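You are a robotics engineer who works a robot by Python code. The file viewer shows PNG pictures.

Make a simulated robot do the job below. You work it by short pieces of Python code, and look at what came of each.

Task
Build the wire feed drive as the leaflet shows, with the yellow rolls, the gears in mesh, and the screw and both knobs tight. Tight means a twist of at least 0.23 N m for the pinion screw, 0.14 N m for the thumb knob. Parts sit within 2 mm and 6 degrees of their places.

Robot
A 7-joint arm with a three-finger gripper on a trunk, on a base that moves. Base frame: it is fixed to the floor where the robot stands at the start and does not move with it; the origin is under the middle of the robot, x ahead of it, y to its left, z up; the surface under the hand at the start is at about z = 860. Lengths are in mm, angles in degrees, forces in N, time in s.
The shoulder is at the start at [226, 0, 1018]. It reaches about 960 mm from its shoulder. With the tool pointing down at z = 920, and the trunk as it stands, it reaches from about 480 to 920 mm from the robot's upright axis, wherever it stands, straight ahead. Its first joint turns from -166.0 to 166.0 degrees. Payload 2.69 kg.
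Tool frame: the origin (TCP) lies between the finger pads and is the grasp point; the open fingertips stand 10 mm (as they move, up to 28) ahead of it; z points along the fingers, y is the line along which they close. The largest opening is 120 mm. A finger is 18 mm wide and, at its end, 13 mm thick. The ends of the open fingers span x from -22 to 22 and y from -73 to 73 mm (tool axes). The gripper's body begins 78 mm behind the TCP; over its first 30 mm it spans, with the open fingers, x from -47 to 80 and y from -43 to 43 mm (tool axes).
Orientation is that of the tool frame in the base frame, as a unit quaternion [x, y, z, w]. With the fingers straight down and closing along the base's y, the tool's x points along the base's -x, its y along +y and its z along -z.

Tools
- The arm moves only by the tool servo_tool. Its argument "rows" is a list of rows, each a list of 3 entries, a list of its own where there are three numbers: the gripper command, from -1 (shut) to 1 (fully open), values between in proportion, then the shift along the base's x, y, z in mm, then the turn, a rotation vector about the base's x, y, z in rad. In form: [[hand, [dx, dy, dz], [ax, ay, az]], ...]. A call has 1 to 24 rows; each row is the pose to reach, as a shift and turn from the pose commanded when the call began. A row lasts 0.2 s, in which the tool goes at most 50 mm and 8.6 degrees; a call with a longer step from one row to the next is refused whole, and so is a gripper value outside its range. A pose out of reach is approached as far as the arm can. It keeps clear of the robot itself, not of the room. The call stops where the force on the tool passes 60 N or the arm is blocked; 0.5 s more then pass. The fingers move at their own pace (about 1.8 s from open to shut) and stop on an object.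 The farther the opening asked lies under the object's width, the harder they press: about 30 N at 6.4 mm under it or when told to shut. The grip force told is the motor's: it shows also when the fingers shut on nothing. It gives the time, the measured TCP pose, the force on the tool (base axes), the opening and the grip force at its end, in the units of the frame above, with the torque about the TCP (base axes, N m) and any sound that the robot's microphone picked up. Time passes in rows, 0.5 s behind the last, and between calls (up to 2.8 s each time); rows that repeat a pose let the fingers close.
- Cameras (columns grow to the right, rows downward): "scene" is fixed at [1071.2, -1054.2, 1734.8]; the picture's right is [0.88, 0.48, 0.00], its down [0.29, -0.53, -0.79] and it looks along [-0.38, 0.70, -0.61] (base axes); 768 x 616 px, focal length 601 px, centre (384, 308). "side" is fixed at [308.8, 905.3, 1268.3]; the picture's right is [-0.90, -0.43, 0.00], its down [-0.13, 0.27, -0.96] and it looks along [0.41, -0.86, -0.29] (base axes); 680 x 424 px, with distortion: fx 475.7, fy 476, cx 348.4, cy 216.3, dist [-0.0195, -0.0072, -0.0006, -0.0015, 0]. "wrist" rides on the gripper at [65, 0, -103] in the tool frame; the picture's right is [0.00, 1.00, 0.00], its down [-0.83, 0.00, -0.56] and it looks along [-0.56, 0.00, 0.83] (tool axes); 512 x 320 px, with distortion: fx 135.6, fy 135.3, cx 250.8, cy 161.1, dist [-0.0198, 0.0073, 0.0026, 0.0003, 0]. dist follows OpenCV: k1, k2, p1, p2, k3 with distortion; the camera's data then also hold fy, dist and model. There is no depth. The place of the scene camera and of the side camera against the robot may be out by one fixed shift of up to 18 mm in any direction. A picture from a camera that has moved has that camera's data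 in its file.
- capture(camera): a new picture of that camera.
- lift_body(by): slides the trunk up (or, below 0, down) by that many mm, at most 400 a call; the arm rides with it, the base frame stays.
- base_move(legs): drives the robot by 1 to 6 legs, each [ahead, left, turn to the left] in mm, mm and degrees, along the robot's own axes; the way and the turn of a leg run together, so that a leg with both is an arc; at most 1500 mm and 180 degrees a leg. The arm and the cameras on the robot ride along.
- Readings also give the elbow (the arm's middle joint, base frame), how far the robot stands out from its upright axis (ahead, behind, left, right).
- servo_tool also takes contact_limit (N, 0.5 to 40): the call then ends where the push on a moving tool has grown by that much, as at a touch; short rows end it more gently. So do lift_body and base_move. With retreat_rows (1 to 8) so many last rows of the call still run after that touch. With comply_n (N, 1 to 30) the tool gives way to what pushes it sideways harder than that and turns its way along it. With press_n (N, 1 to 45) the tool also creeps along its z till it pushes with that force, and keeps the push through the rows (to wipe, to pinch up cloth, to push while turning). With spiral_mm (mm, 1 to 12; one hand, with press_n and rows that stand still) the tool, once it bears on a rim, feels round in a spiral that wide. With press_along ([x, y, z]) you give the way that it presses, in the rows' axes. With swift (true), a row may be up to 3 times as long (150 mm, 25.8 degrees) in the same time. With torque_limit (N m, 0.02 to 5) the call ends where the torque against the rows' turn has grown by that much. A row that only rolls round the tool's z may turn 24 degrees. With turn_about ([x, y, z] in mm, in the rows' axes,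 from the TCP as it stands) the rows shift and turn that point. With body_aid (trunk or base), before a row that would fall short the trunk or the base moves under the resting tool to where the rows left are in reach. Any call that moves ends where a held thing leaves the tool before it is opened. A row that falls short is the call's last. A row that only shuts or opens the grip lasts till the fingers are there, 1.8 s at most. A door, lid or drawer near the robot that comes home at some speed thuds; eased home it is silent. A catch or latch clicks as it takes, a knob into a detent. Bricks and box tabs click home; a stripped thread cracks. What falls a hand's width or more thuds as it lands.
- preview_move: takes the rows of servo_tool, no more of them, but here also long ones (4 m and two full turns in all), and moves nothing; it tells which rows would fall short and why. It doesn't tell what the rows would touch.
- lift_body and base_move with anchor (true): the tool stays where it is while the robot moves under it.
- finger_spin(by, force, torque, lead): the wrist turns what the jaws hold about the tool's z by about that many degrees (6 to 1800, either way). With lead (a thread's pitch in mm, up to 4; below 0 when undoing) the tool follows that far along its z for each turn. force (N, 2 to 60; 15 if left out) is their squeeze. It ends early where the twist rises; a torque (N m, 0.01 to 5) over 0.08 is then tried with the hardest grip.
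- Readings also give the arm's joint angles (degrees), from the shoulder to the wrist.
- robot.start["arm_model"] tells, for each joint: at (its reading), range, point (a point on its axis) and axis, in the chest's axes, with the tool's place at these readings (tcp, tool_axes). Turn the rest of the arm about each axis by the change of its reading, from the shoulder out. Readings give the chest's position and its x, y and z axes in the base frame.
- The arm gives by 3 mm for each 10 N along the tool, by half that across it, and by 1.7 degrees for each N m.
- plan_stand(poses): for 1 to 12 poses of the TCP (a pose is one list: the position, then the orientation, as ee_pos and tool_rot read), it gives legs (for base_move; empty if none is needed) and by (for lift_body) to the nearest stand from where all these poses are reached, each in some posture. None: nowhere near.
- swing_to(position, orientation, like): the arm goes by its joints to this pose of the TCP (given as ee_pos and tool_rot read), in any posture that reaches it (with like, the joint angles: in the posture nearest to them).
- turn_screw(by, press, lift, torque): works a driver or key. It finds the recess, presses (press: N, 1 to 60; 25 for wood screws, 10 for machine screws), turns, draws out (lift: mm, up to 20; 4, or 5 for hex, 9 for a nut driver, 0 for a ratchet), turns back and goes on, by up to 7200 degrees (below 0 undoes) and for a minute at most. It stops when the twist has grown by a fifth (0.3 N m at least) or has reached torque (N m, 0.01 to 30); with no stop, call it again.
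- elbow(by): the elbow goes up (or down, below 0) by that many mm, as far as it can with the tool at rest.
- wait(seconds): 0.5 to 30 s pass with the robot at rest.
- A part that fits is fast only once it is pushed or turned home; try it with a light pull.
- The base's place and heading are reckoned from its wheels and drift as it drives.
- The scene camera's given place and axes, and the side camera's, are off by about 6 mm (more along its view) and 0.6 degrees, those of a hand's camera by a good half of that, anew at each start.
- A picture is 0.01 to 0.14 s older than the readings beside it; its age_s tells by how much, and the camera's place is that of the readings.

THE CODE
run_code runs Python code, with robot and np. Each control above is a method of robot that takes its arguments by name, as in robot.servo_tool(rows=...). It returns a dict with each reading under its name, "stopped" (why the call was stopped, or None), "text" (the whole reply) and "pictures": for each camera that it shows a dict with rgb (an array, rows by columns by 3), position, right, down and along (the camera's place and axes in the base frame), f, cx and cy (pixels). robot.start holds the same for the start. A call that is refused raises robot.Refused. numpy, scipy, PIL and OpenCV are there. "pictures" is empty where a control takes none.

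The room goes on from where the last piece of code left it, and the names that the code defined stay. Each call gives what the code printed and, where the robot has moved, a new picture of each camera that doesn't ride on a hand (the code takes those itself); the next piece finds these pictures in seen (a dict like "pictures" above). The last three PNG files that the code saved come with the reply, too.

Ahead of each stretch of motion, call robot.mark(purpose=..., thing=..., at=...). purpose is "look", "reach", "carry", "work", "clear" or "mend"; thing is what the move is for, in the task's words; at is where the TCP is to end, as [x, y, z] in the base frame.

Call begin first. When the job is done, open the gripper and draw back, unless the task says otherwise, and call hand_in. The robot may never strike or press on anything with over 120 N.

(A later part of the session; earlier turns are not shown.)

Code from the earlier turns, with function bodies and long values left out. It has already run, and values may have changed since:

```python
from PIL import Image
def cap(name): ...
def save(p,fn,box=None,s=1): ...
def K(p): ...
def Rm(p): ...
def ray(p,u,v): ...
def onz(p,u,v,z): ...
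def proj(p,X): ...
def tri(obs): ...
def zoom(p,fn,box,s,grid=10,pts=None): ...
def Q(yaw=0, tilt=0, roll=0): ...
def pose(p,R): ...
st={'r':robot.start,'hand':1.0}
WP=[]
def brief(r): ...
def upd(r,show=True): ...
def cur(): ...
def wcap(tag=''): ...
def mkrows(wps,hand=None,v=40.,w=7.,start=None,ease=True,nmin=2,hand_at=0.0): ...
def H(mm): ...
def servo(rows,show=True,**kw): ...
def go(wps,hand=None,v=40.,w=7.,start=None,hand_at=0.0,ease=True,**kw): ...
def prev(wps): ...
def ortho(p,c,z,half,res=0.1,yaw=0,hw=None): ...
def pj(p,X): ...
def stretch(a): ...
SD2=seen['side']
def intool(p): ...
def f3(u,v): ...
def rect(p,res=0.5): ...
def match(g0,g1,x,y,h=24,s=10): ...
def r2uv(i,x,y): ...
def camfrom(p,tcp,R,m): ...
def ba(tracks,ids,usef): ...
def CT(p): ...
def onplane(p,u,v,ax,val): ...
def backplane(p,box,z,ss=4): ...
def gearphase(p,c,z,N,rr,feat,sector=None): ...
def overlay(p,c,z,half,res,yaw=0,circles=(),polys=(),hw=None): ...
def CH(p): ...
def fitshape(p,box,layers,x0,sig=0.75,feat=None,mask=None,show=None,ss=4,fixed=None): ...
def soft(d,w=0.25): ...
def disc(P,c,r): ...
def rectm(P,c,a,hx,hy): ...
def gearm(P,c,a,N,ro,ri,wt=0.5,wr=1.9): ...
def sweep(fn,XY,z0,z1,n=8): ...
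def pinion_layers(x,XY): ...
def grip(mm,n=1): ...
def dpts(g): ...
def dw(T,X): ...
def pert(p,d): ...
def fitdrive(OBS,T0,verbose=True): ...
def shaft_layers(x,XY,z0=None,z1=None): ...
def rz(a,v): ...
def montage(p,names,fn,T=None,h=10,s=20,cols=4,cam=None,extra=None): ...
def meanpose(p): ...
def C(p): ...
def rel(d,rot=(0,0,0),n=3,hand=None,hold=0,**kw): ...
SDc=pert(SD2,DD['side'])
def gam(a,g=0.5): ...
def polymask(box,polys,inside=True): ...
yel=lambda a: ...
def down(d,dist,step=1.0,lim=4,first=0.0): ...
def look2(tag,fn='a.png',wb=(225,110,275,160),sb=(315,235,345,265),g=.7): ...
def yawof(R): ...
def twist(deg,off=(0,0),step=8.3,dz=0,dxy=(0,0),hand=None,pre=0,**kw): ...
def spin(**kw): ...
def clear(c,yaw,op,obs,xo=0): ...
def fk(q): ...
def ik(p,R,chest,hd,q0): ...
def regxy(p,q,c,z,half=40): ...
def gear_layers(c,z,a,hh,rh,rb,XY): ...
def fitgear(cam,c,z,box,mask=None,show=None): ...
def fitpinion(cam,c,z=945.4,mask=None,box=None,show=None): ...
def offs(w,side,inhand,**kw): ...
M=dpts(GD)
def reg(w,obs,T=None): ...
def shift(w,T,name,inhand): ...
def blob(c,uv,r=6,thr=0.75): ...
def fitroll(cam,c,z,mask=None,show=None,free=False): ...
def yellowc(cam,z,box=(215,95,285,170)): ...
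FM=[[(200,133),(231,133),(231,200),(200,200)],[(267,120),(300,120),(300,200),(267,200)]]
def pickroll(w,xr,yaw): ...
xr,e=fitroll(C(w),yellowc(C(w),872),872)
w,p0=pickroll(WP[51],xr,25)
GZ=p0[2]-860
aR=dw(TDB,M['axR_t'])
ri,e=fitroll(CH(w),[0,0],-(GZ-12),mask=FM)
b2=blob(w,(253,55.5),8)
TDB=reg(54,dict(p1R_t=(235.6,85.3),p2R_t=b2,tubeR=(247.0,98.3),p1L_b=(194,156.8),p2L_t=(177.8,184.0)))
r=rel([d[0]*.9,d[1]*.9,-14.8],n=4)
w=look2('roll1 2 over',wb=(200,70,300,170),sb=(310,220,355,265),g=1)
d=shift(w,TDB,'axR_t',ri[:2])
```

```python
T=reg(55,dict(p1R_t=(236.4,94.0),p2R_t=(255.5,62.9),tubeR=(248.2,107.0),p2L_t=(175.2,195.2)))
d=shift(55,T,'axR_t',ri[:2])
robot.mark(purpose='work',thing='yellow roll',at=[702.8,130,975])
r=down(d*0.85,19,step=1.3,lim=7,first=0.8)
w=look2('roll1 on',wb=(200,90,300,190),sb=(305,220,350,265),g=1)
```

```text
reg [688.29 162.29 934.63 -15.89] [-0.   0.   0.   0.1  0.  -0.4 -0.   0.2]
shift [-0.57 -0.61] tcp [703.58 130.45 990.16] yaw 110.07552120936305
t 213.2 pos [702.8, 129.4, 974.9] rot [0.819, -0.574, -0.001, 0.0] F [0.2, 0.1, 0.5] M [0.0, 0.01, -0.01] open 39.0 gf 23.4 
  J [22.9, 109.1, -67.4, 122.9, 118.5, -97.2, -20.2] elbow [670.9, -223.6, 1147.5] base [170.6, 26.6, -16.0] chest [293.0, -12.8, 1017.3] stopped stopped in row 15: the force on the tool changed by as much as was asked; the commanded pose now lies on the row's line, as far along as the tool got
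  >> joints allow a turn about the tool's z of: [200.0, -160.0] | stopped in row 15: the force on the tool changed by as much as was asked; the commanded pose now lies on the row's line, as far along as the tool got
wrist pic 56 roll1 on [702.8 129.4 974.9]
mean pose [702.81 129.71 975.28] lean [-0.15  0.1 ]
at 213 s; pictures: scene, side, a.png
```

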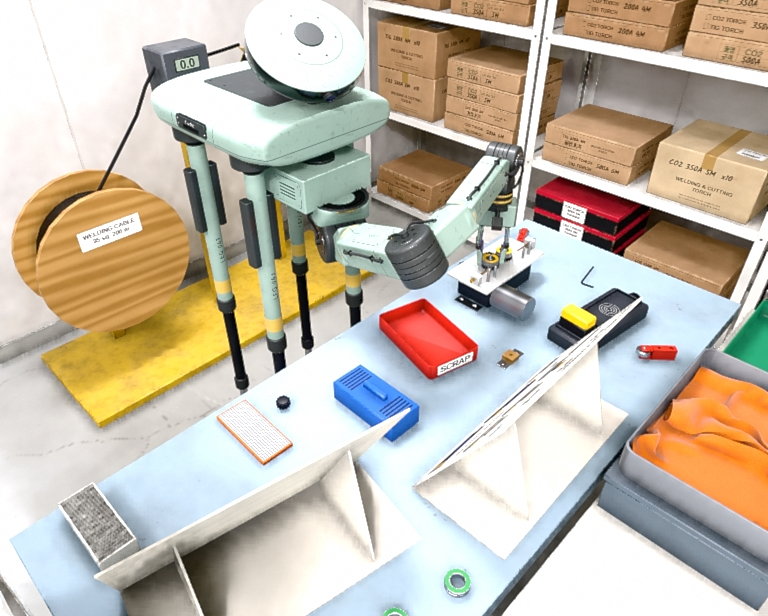

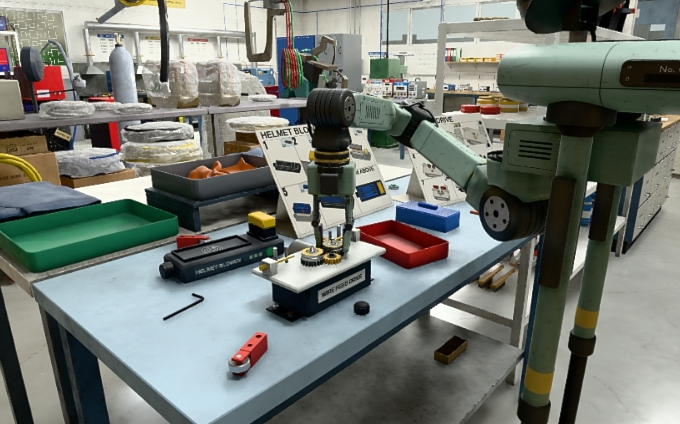

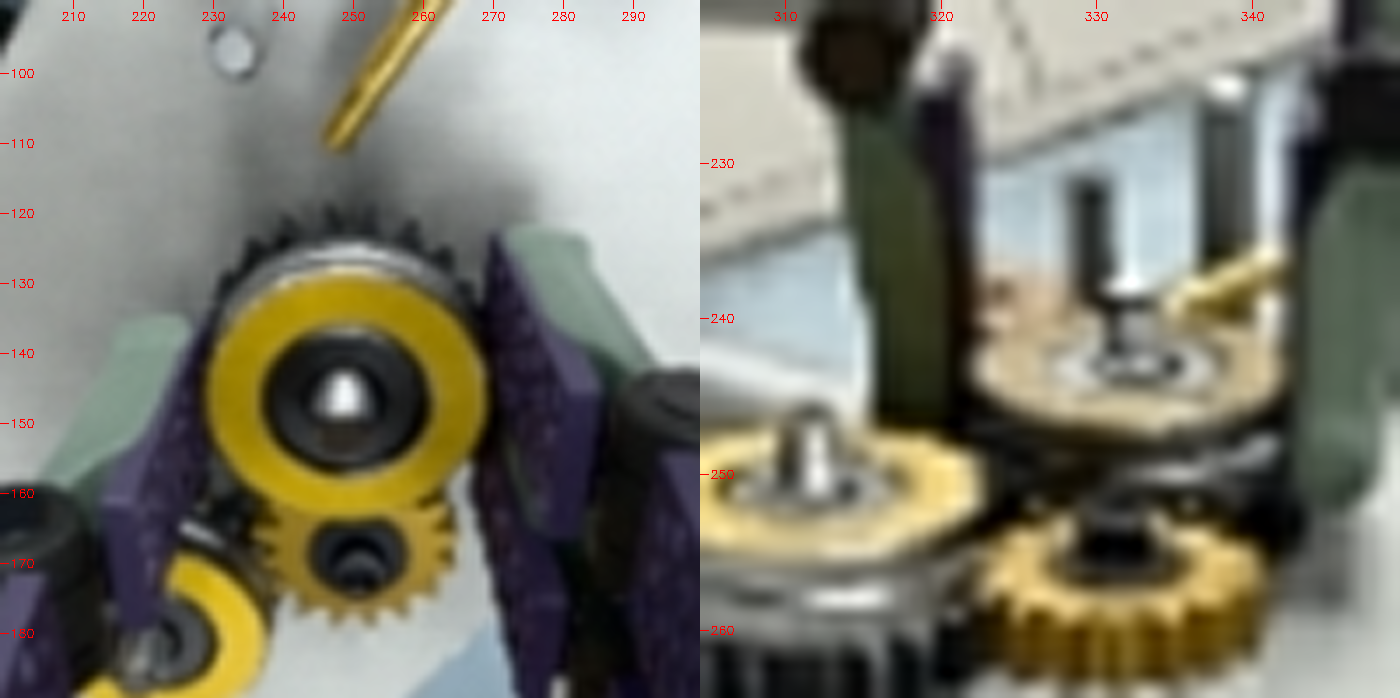

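```python
TDB=np.array([688.3,162.2,935,-15.8])
robot.mark(purpose='clear',thing='yellow roll',at=[703,130,1008])
r=grip(48)
p0,R0=cur()
r=go([([p0[0],p0[1],1008],Q(110))],v=22,start=cur(),ease=False)
w=wcap('roll1 done');zoom(w,'b.png',(190,90,310,190),7)
robot.mark(purpose='reach',thing='thumb knob',at=[612,193,935])
r=go([([670,155,1018],Q(132)),([618,188,1005],Q(160)),([612,193,975],Q(164)),([612,193,935],Q(164))],hand=H(40),v=30,w=8)
w=wcap('knob2 pre');save(w,'a.png',s=3);save(gam(zoom(w,None,(215,100,285,160),14),.6),'c.png')
```

```text
t 213.8 pos [702.7, 129.4, 974.8] rot [0.819, -0.574, -0.001, 0.0] F [0.7, 0.5, 0.5] M [0.01, 0.01, -0.04] open 47.8 gf 0.0 
  J [22.9, 109.1, -67.4, 122.9, 118.5, -97.2, -20.2] elbow [670.6, -222.9, 1145.9] base [170.6, 26.6, -16.0] chest [293.0, -12.8, 1017.3] stopped None
  >> mean force: [0.06, -0.24, 0.27] | joints allow a turn about the tool's z of: [200.0, -160.0]
t 214.6 pos [704.4, 130.6, 1008.6] rot [0.819, -0.574, -0.002, 0.0] F [0.1, -0.3, -0.3] M [-0.01, -0.02, 0.02] open 47.8 gf 0.2 
  J [22.5, 110.7, -63.9, 119.5, 121.5, -100.5, -21.0] elbow [668.1, -222.5, 1159.4] base [170.6, 26.6, -16.0] chest [293.0, -12.8, 1017.3] stopped None
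  >> joints allow a turn about the tool's z of: [200.0, -160.0]
wrist pic 57 roll1 done [ 704.4  130.6 1008.6]
t 217.3 pos [613.6, 192.1, 934.8] rot [0.99, -0.139, -0.001, 0.002] F [-0.4, -0.1, 0.1] M [-0.01, 0.06, 0.01] open 39.5 gf 0.2 
  J [6.7, 101.7, -67.5, 132.1, 114.1, -98.3, -50.6] elbow [726.1, -143.3, 1106.2] base [170.7, 26.6, -16.0] chest [292.4, -11.7, 1018.7] stopped None
  >> joints allow a turn about the tool's z of: [230.0, -120.0]
wrist pic 58 knob2 pre [613.6 192.1 934.8]
at 217 s; pictures: scene, side, b.png, a.png, c.png
```

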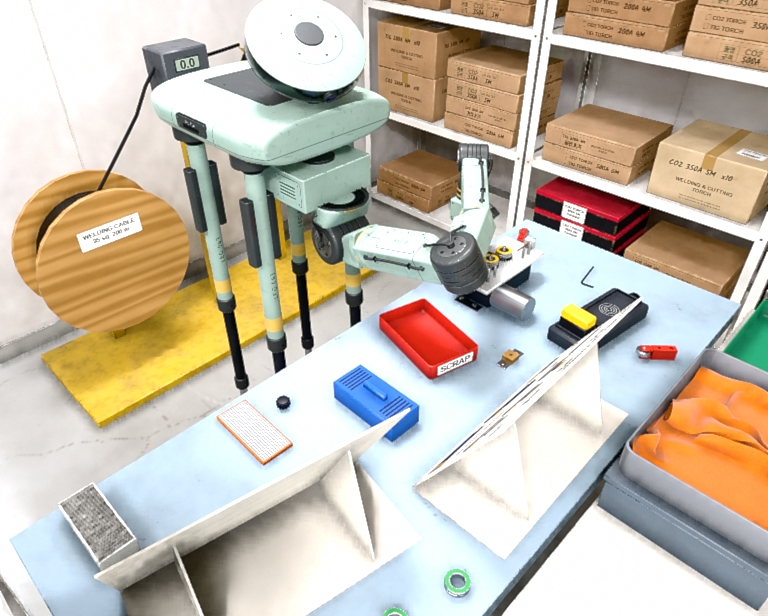

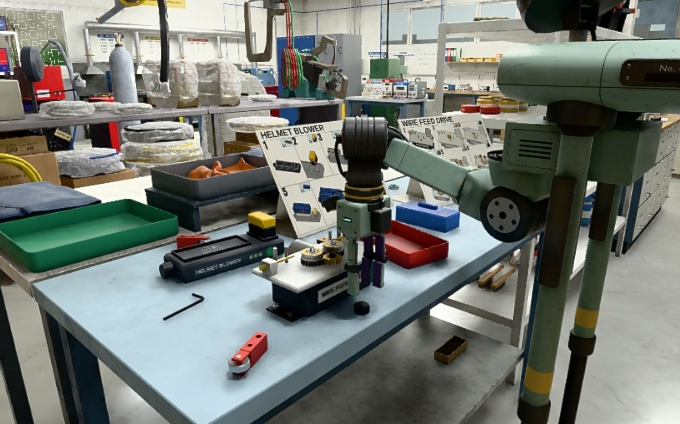

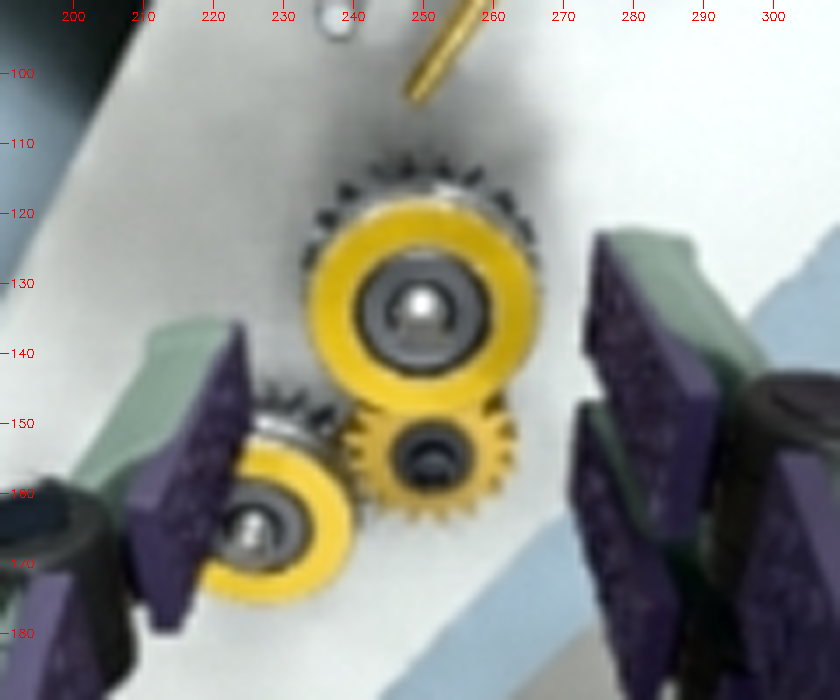

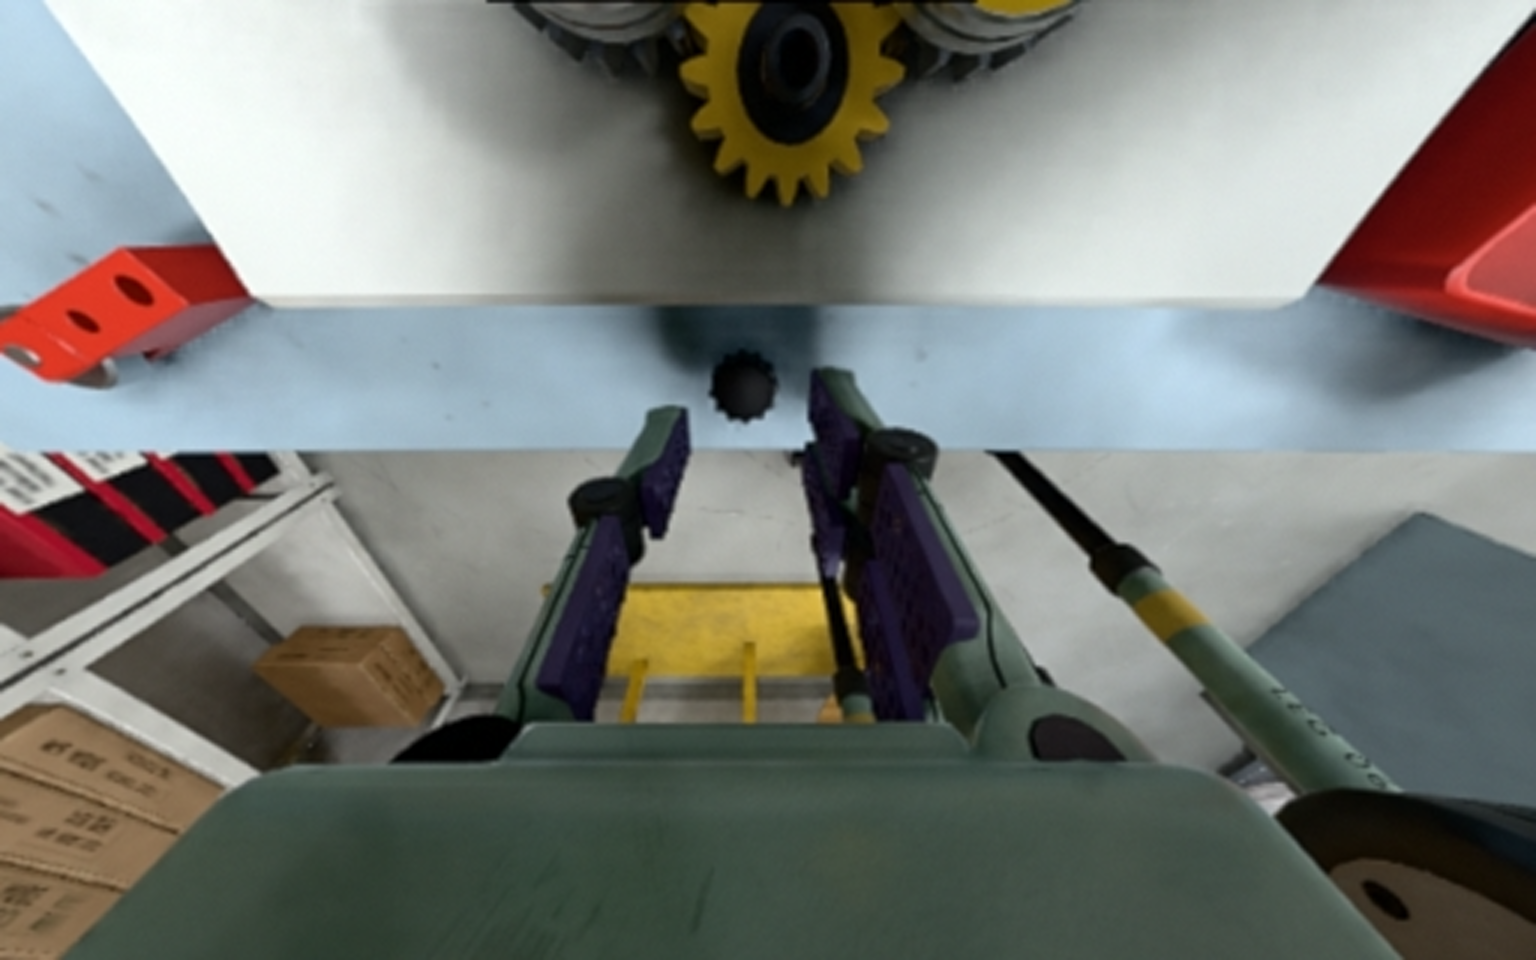

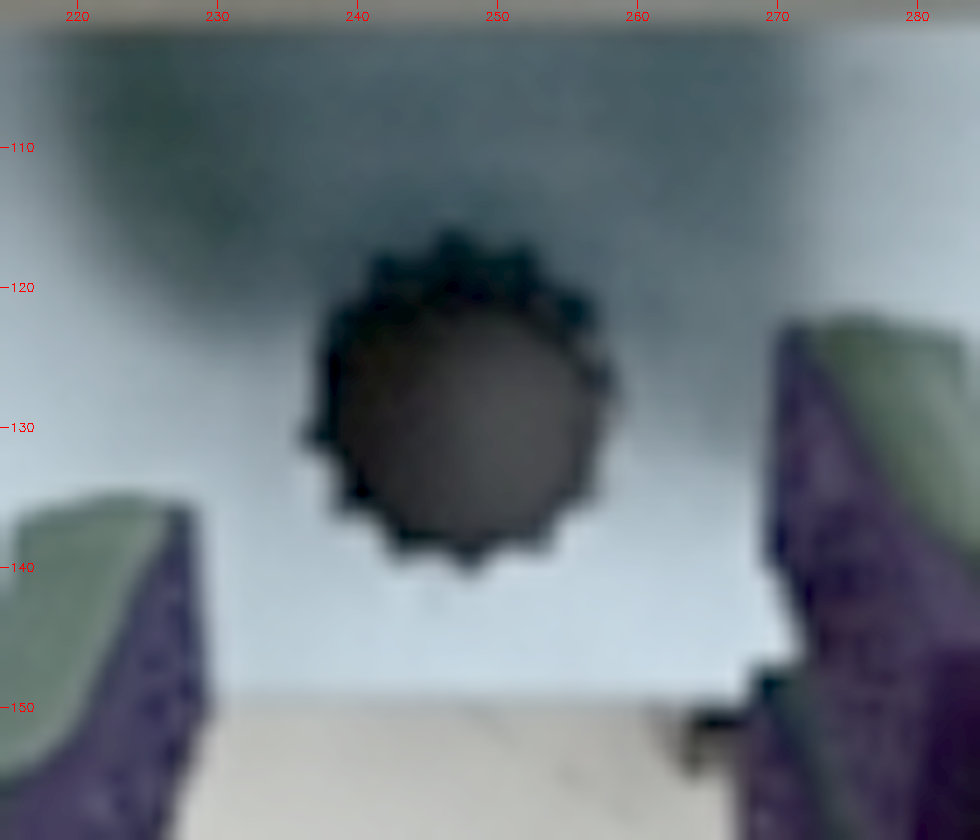

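```python
def fitknob(cam,c,z0,mask=None,show=None,hh=None):
    th=np.linspace(0,6.3,30);uv=np.vstack([pj(cam,np.c_[c[0]+18*np.cos(th),c[1]+18*np.sin(th),0*th+zz]) for zz in(z0,z0+14)])
    box=(int(uv[:,0].min()),int(uv[:,1].min()),int(uv[:,0].max())+1,int(uv[:,1].max())+1);mk=None if mask is None else polymask(box,mask,False)
    def L(x,XY):
        g=lambda P:gearm(P,x,x[2],12,x[4]+1.5,x[4],.8,1.1);h=hh or x[3]
        return [sweep(g,XY,z0,z0+h-1),disc(XY(z0+h),x,x[4]-.5)]
    best=min((fitshape(cam,box,L,[c[0],c[1],a,14,12],mask=mk,sig=.65) for a in(0,10,20)),key=lambda t:t[1])
    return fitshape(cam,box,L,best[0],mask=mk,show=show,sig=.65)
xk,e=fitknob(C(58),onz(C(58),247.6,130,874),860,show='b.png');print(xk,e)
def pickknob(w,xk,yaw):
    r=go([([xk[0],xk[1],912],Q(yaw)),([xk[0],xk[1],893],Q(yaw))],v=12,start=meanpose(w),contact_limit=8)
    assert not r['stopped']
    w=wcap('knob down');p,R=meanpose(w);x,e=fitknob(C(w),xk,860,mask=[[(200,133),(230,133),(230,200),(200,200)],[(267,120),(300,120),(300,200),(267,200)]]);d=np.r_[(x[:2]-p[:2])*.8,891.5-p[2]];print(x,e,p,d)
    assert np.abs(d).max()<5
    d=[float(v) for v in d]
    r=servo([[H(34),d,[0,0,0]],[H(15),d,[0,0,0]],[H(15),d,[0,0,0]]])
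    w=wcap('knob held');p=meanpose(w)[0];print(p);assert 20<r['opening']<30 and r['grasp_force']>15
    return w,p
robot.mark(purpose='reach',thing='thumb knob',at=[xk[0],xk[1],891.5])
w,p0=pickknob(WP[58],xk,166);GZ=p0[2]-860
save(gam(zoom(w,None,(215,110,285,170),12),.6),'a.png')
```

```text
[615.61 193.07  17.97  18.73  11.95] 10.228063494912526
t 219.4 pos [613.6, 194.5, 892.7] rot [0.992, -0.125, -0.001, 0.0] F [0.7, 0.3, 0.0] M [0.0, 0.0, 0.03] open 39.5 gf 0.0 
  J [6.8, 98.8, -73.5, 134.6, 108.0, -95.3, -51.8] elbow [728.8, -144.8, 1081.9] base [170.7, 26.6, -16.0] chest [292.5, -11.7, 1018.4] stopped None
  >> joints allow a turn about the tool's z of: [230.0, -120.0]
wrist pic 59 knob down [613.6 194.5 892.7]
[620.56 191.58  17.21  30.05  10.92] 14.749777721844705 [612.9  194.67 892.46] [ 6.13 -2.47 -0.96]
Traceback (most recent call last):
  File "code65", line 21, in <module>
    w,p0=pickknob(WP[58],xk,166);GZ=p0[2]-860
         ~~~~~~~~^^^^^^^^^^^^^^^
  File "code65", line 15, in pickknob
    assert np.abs(d).max()<5
           ^^^^^^^^^^^^^^^^^
AssertionError
at 219 s; pictures: scene, side, b.png
```

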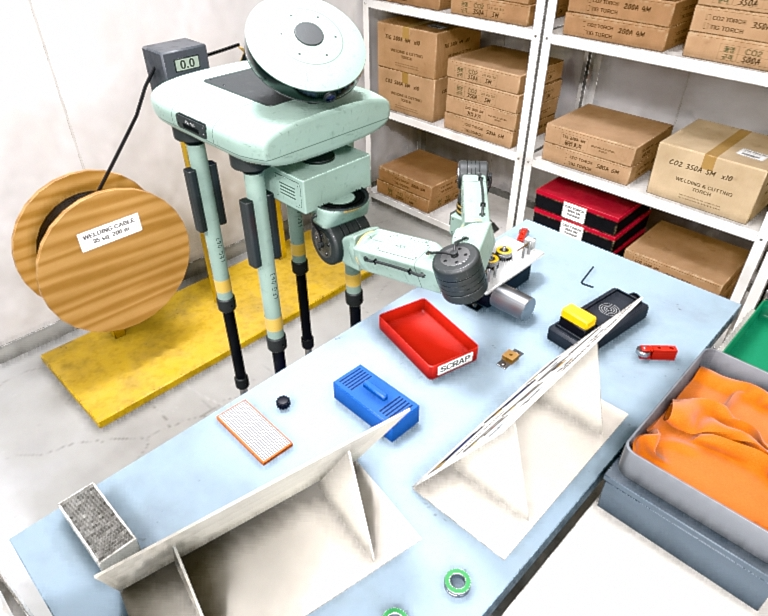

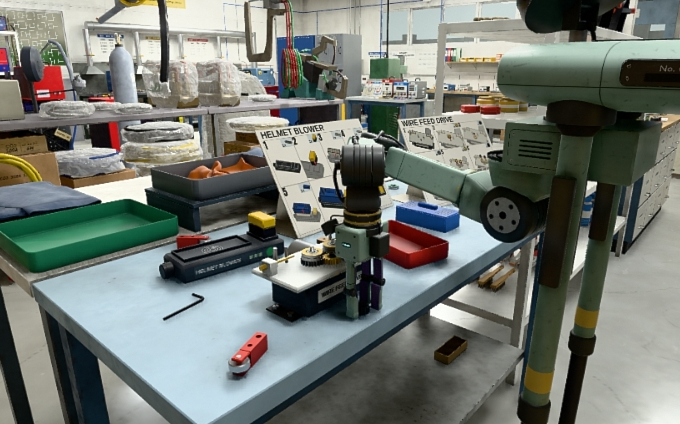

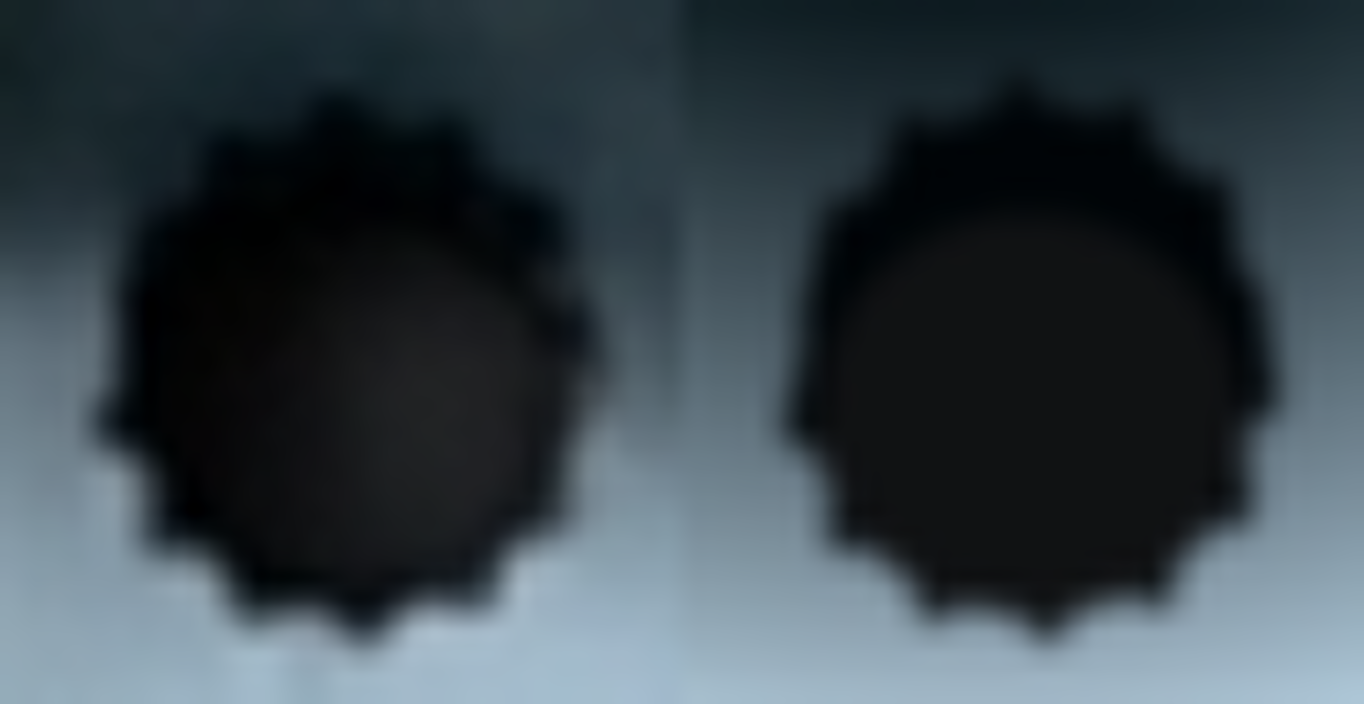

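```python
a=gam(zoom(WP[59],None,(220,115,280,165),14),.5)
b=gam(zoom(SD2,None,(347,295,375,320),28,5),.6)
Image.fromarray(np.hstack([a,b])).save('a.png')
FK_=[[(200,133),(230,133),(230,200),(200,200)],[(267,120),(300,120),(300,200),(267,200)]]
for hh in(14,16):
    print(hh,fitknob(C(58),xk,860,hh=hh)[0],fitknob(C(59),xk,860,mask=FK_,hh=hh,show='b.png')[0],meanpose(WP[59])[0])
print(tri([(C(58),247.6,130.0),(C(54),*pj(C(54),[614,193,875]))]))
print(pj(SDc,[[611.5,199,860],[611.5,199,874]]))
```

```text
14 [614.12 193.56 -11.9   14.    12.44] [612.26 193.79  17.27   4.72  12.78] [612.9  194.67 892.46]
16 [614.73 193.34  17.9   16.58  12.2 ] [613.29 193.51  17.11  22.82  12.55] [612.9  194.67 892.46]
(array([614.68, 192.82, 875.44]), [array([0.2, 0.3]), array([-0.2, -0.1])])
[[361.68 312.11]
 [361.75 305.12]]
at 219 s; pictures: a.png, b.png
```

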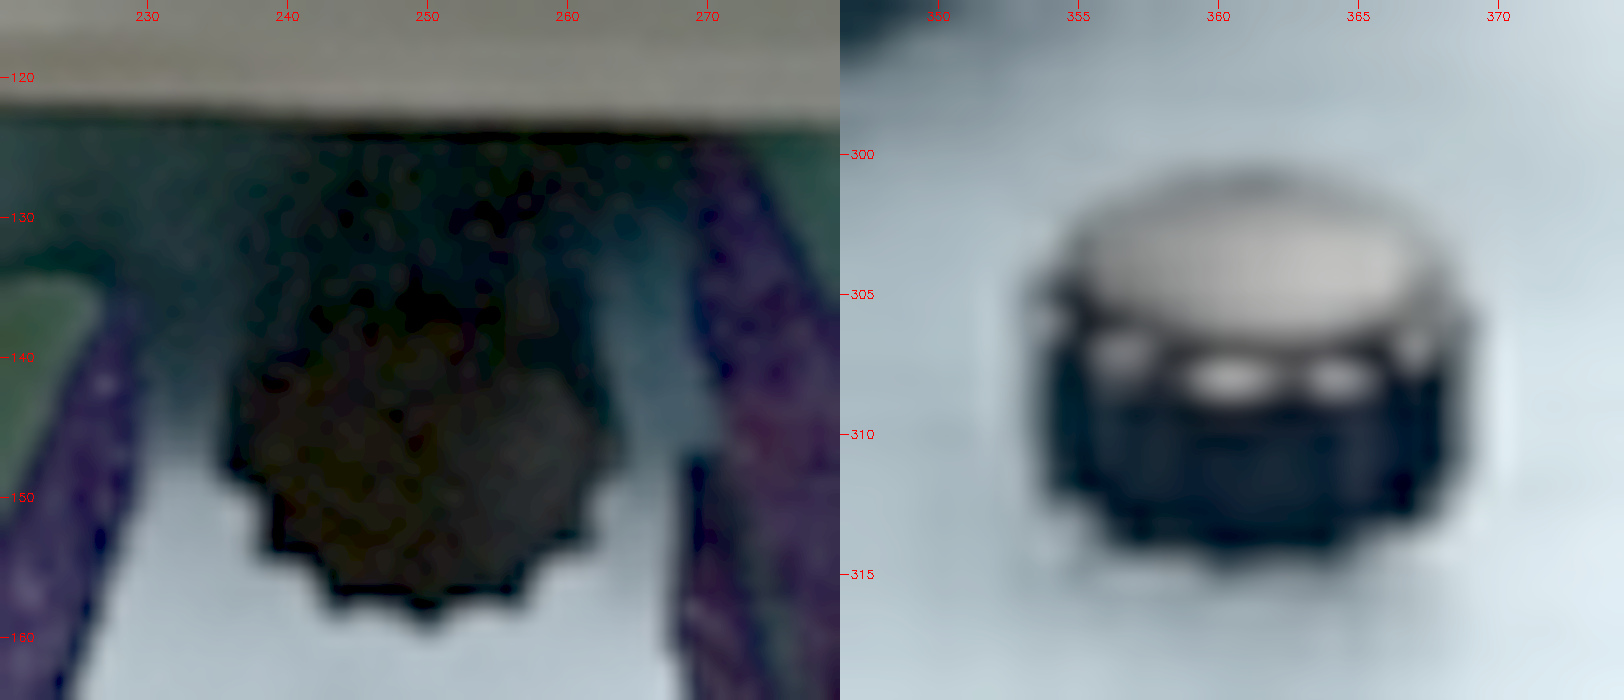

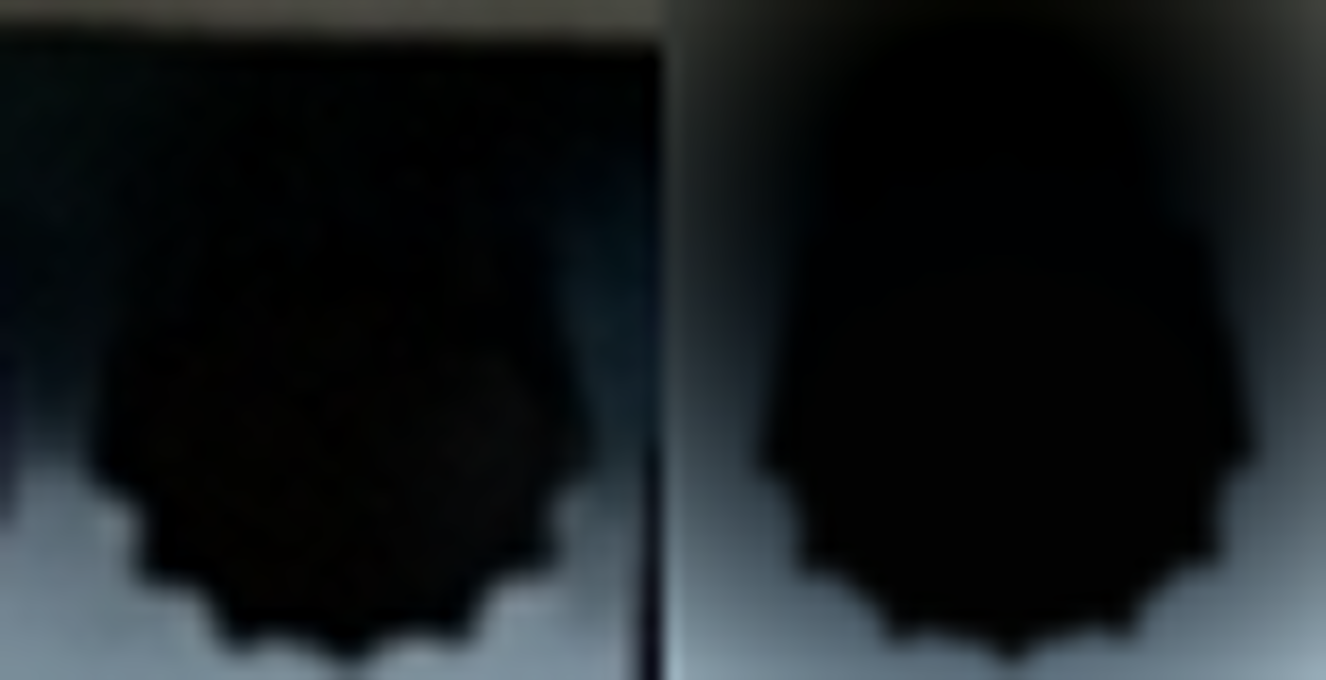

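```python
d=[0,-0.7,-0.8]
r=servo([[H(34),d,[0,0,0]],[H(16),d,[0,0,0]],[H(16),d,[0,0,0]]])
w=wcap('knob2 held');p0=meanpose(w)[0];print(p0);assert 20<r['opening']<30 and r['grasp_force']>15
GZ=p0[2]-860;aL=dw(TDB,M['axL_t']);aR=dw(TDB,M['axR_t'])
robot.mark(purpose='carry',thing='thumb knob',at=[aL[0],aL[1],1008])
r=go([([p0[0],p0[1],960],Q(166)),([p0[0]+8,p0[1],1010],Q(182)),([690,186,1024],Q(222)),([aL[0],aL[1],1008],Q(240))],v=30,w=8.3,start=meanpose(w))
w=look2('knob2 over',wb=(200,70,300,170),sb=(290,225,335,270),g=.8)
montage(w,['p1L_t','p2L_t','tubeL','tubeR','p1R_t','p2R_t'],'b.png',T=TDB,cols=3)
FK2=[[(200,133),(237,133),(237,200),(200,200)],[(260,120),(300,120),(300,200),(260,200)]]
ki,e=fitknob(CH(w),[0,0],-GZ,mask=FK2,hh=15,show='c.png');print(ki,e)
```

```text
t 220.5 pos [614.3, 194.5, 892.1] rot [0.992, -0.125, -0.001, 0.0] F [-0.5, -0.5, 0.2] M [-0.01, 0.03, 0.01] open 27.4 gf 30.2 
  J [6.9, 98.7, -73.4, 134.6, 108.0, -95.3, -51.9] elbow [726.1, -146.3, 1083.2] base [170.6, 26.6, -16.0] chest [292.5, -11.7, 1018.4] stopped None
  >> mean force: [0.22, 0.3, -0.1] | joints allow a turn about the tool's z of: [230.0, -120.0]
wrist pic 60 knob2 held [614.3 194.5 892.1]
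[613.47 194.29 892.26]
t 223.7 pos [717.3, 181.5, 1009.2] rot [0.867, 0.499, 0.001, 0.001] F [0.3, -0.1, -0.2] M [0.01, -0.01, -0.04] open 27.4 gf 30.2 
  J [10.5, 106.6, -64.9, 113.0, 115.7, -105.3, -146.1] elbow [710.0, -164.0, 1137.0] base [170.6, 26.6, -16.0] chest [292.7, -11.8, 1017.7] stopped None
  >> joints allow a turn about the tool's z of: [320.0, -30.0]
wrist pic 61 knob2 over [ 717.3  181.5 1009.2]
mean pose [ 717.09  181.7  1008.61] lean [ 0.2  -0.03]
[-1.95  0.59  5.12 14.   14.69] 17.19165012182697
at 224 s; pictures: scene, side, a.png, b.png, c.png
```

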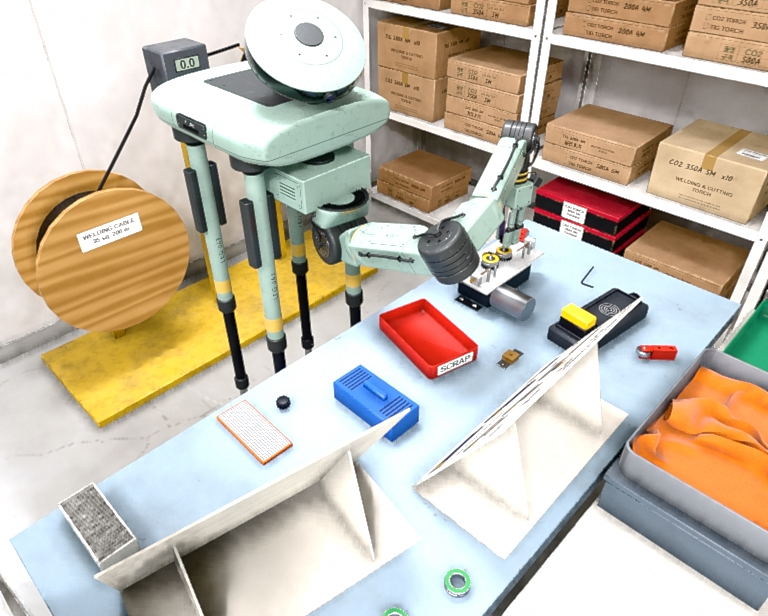

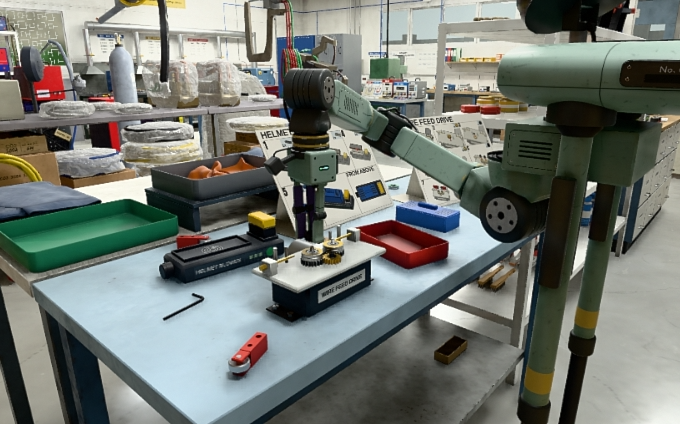

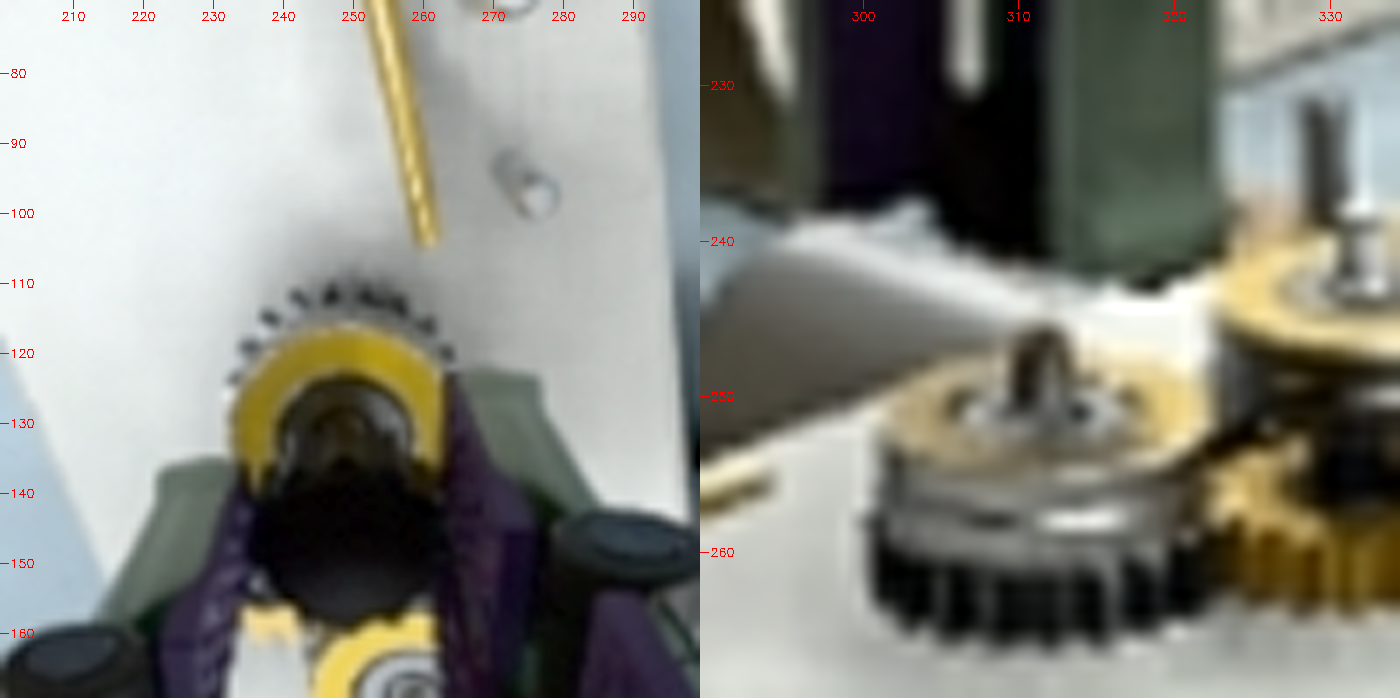

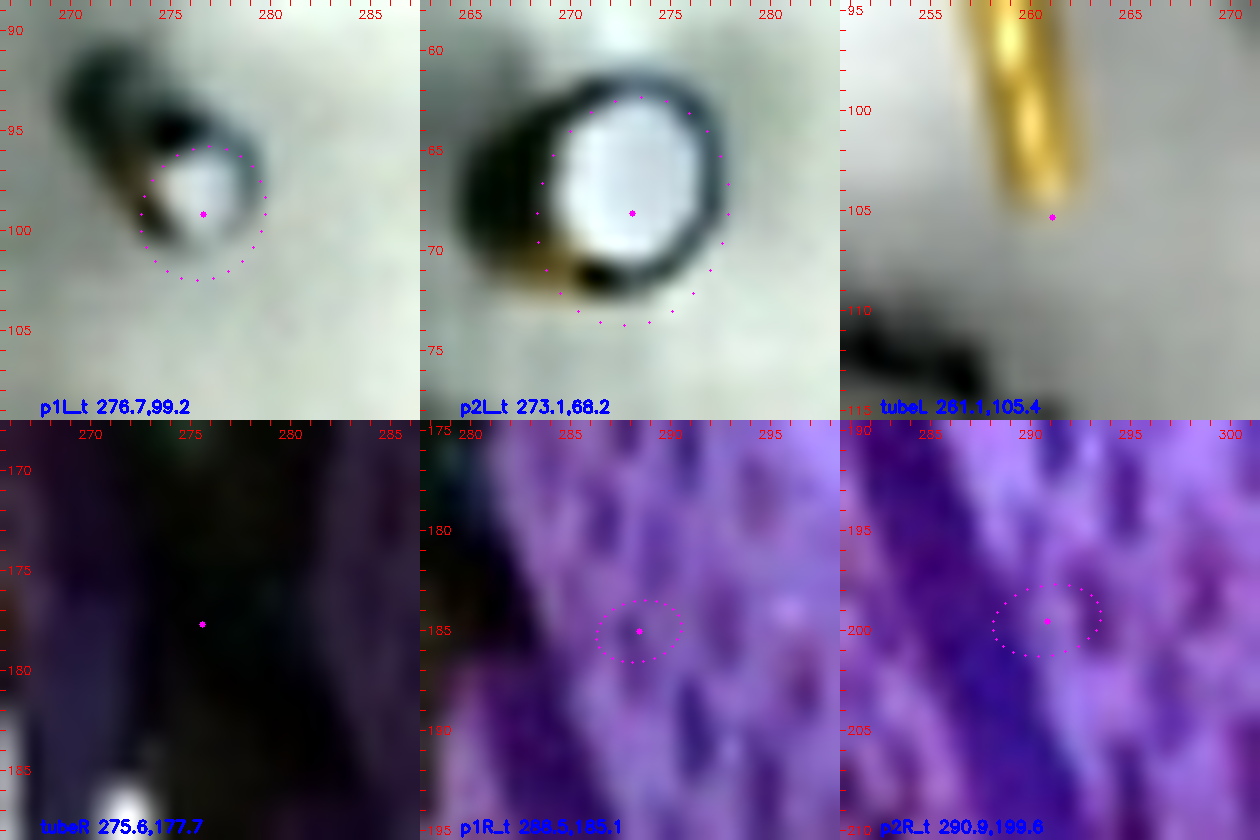

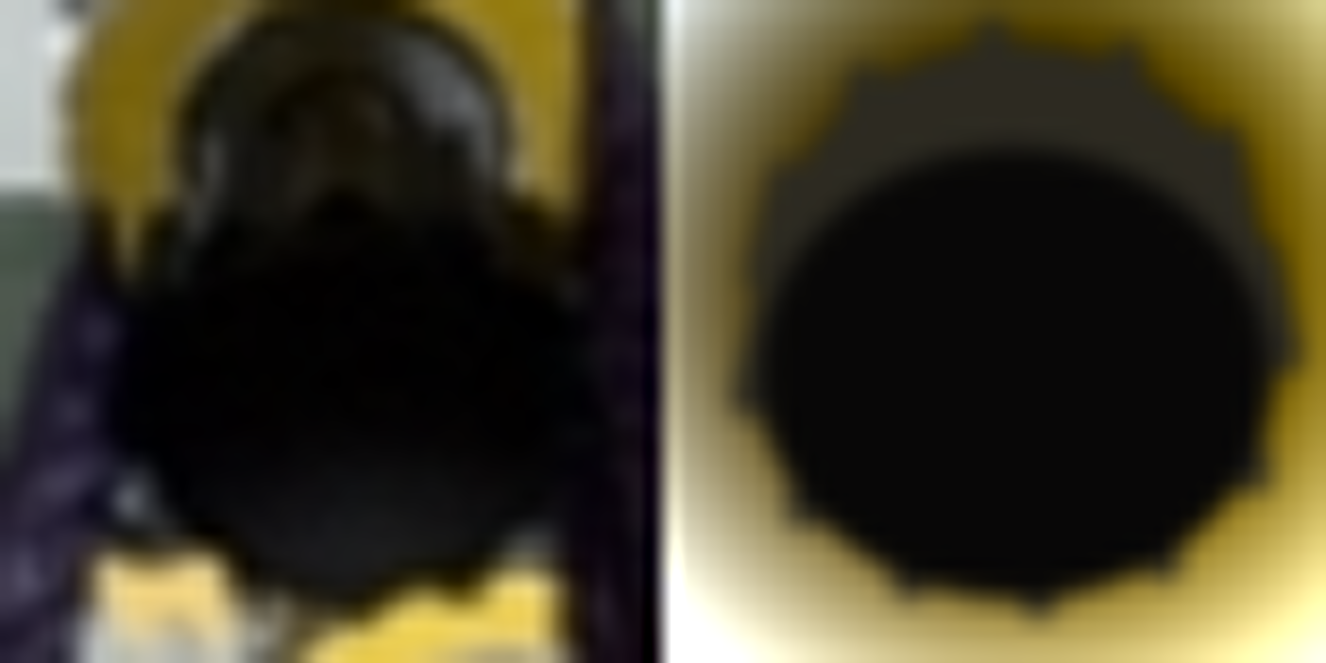

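```python
print(fitknob(CH(60),[0,0],-GZ,mask=FK2+[[(200,100),(300,100),(300,140),(200,140)]],hh=15)[0],onz(CH(61),249.6,159.7,-(GZ-13.5)),onz(CH(61),249,134.2,-(GZ-1)))
T=reg(61,dict(p1L_t=(276.3,97.9),p2L_t=(273.0,66.6),tubeL=(260.8,104.9)))
KM=[[(200,133),(300,133),(300,200),(200,200)],[(261,120),(300,120),(300,200),(261,200)]]
xr,e=fitroll(C(61),aL,957,mask=KM);print(xr,e,dw(T,M['axL_t']))
ki=[0.3,0.3];d=shift(61,T,'axL_t',ki)
```

```text
[ 0.78  0.57 31.61 14.   12.51] [ 14.37   0.9  -18.76] [ -8.42   0.31 -31.26]
reg [688.5  163.32 935.14 -15.82] [ 0.1  0.2 -0.1  0.1  0.  -0.5]
[718.22 183.28  18.94  11.8 ] 3.295700105208438 [717.88 183.78 966.2 ]
shift [0.57 2.51] tcp [ 717.09  181.7  1008.61] yaw 239.9178296856984
at 224 s; pictures: none, as the robot has not moved
```

```python
ki=[0.5,0.5]
robot.mark(purpose='carry',thing='thumb knob',at=[717.9,184.2,993])
r=rel([0.6,2.2,-8.2],n=3)
w=wcap('knob2 2 over');xr,e=fitroll(C(w),aL,957,mask=KM);p,R=meanpose(w);d=xr[:2]-p[:2]-rz(240,ki);print(xr,e,p,d);assert np.abs(d).max()<2.5
r=down(d*0.85,14,step=1.0,lim=5,first=0.6)
w=look2('knob2 on',wb=(200,90,300,190),sb=(290,225,335,270),g=.8)
```

```text
t 224.6 pos [719.7, 183.3, 1000.0] rot [0.867, 0.498, 0.001, 0.002] F [0.2, 0.3, -0.5] M [0.0, 0.01, -0.03] open 27.4 gf 29.6 
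  J [10.2, 105.8, -65.8, 113.4, 114.6, -104.8, -145.9] elbow [708.1, -163.1, 1128.6] base [170.6, 26.6, -16.0] chest [292.7, -11.7, 1017.8] stopped None
  >> joints allow a turn about the tool's z of: [320.0, -30.0]
wrist pic 62 knob2 2 over [ 719.7  183.3 1000. ]
[718.77 182.3   18.41  11.79] 2.5285077664729196 [719.4  182.66 999.89] [-0.81  0.32]
t 226.6 pos [717.1, 183.7, 993.5] rot [0.867, 0.497, -0.002, 0.001] F [0.0, -2.2, 0.8] M [0.01, 0.0, -0.01] open 27.4 gf 30.0 
  J [10.1, 105.3, -66.1, 113.9, 114.4, -104.6, -145.5] elbow [712.9, -162.2, 1127.1] base [170.7, 26.6, -16.0] chest [292.7, -11.7, 1017.8] stopped stopped in row 7: the force on the tool changed by as much as was asked; the commanded pose now lies on the row's line, as far along as the tool got
  >> joints allow a turn about the tool's z of: [320.0, -30.0] | stopped in row 7: the force on the tool changed by as much as was asked; the commanded pose now lies on the row's line, as far along as the tool got
wrist pic 63 knob2 on [717.1 183.7 993.5]
mean pose [717.36 183.8  994.07] lean [-0.1  -0.18]
at 227 s; pictures: scene, side, a.png
```

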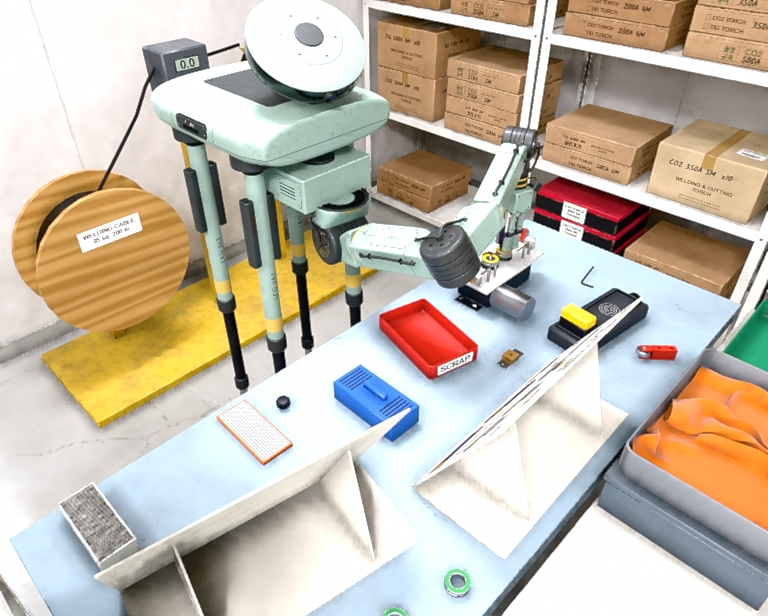

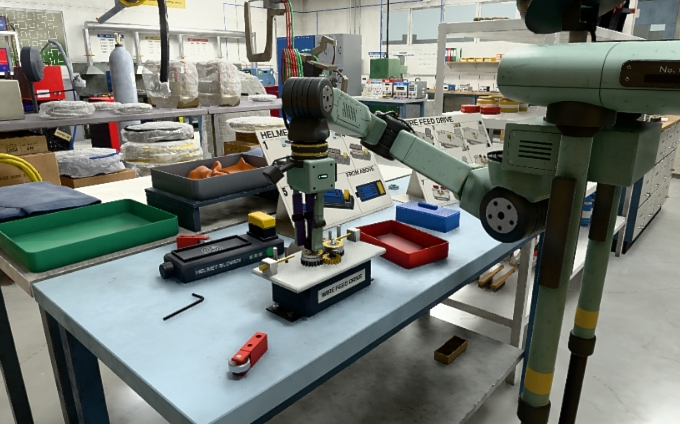

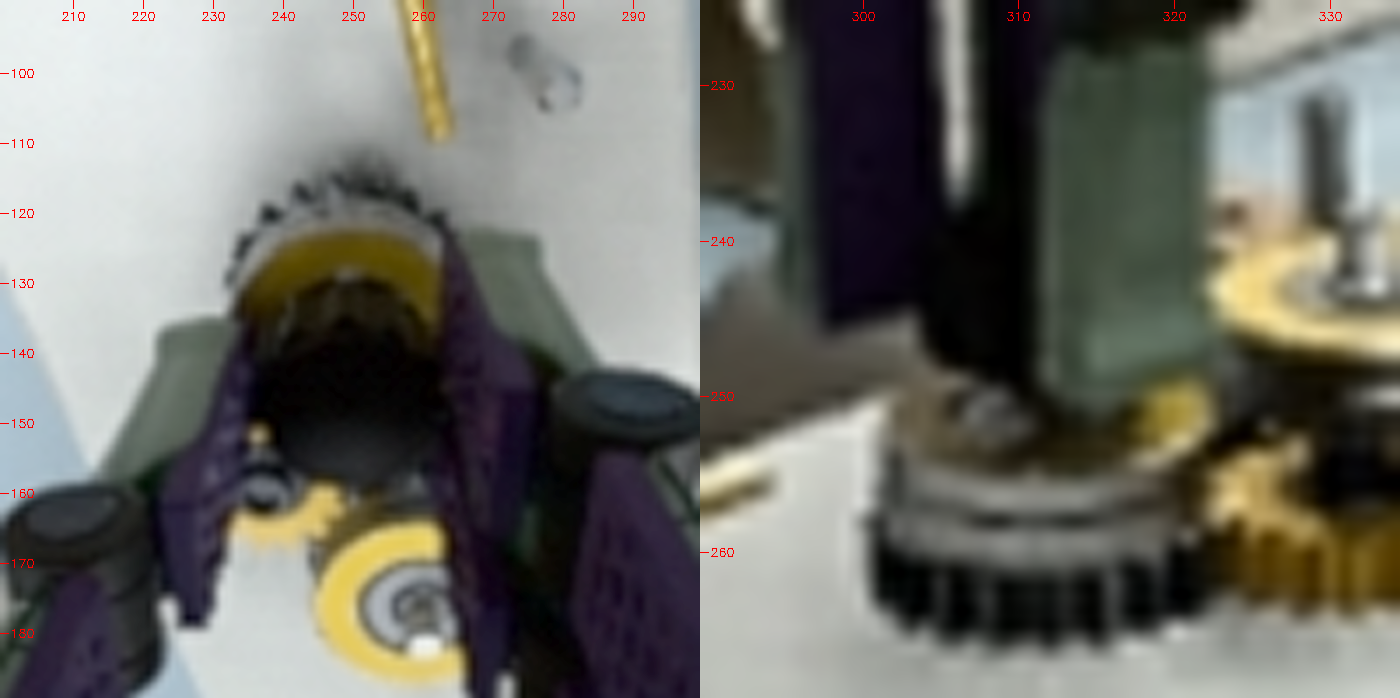

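```python
robot.mark(purpose='work',thing='thumb knob',at=[717.5,183.8,989.5])
r=twist(-290,step=14.5,pre=3,press_n=4,torque_limit=0.2)
w=look2('knob2 s1',wb=(200,90,300,190),sb=(290,225,335,270),g=.8);print(yawof(cur()[1]))
```

```text
t 231.7 pos [718.1, 183.6, 992.8] rot [0.424, 0.905, -0.004, 0.002] F [-0.3, -6.1, 5.5] M [-0.19, -0.06, 0.02] open 27.4 gf 30.2 
  J [17.2, 125.1, -77.1, 113.8, 127.1, -86.7, 133.6] elbow [650.3, -172.7, 1231.6] base [170.6, 26.6, -16.0] chest [292.4, -12.2, 1017.9] stopped None
  >> joints allow a turn about the tool's z of: [30.0, -320.0]
wrist pic 64 knob2 s1 [718.1 183.6 992.8]
mean pose [718.09 183.01 993.08] lean [-0.07 -0.46]
309.7941572525427
at 232 s; pictures: scene, side, a.png
```

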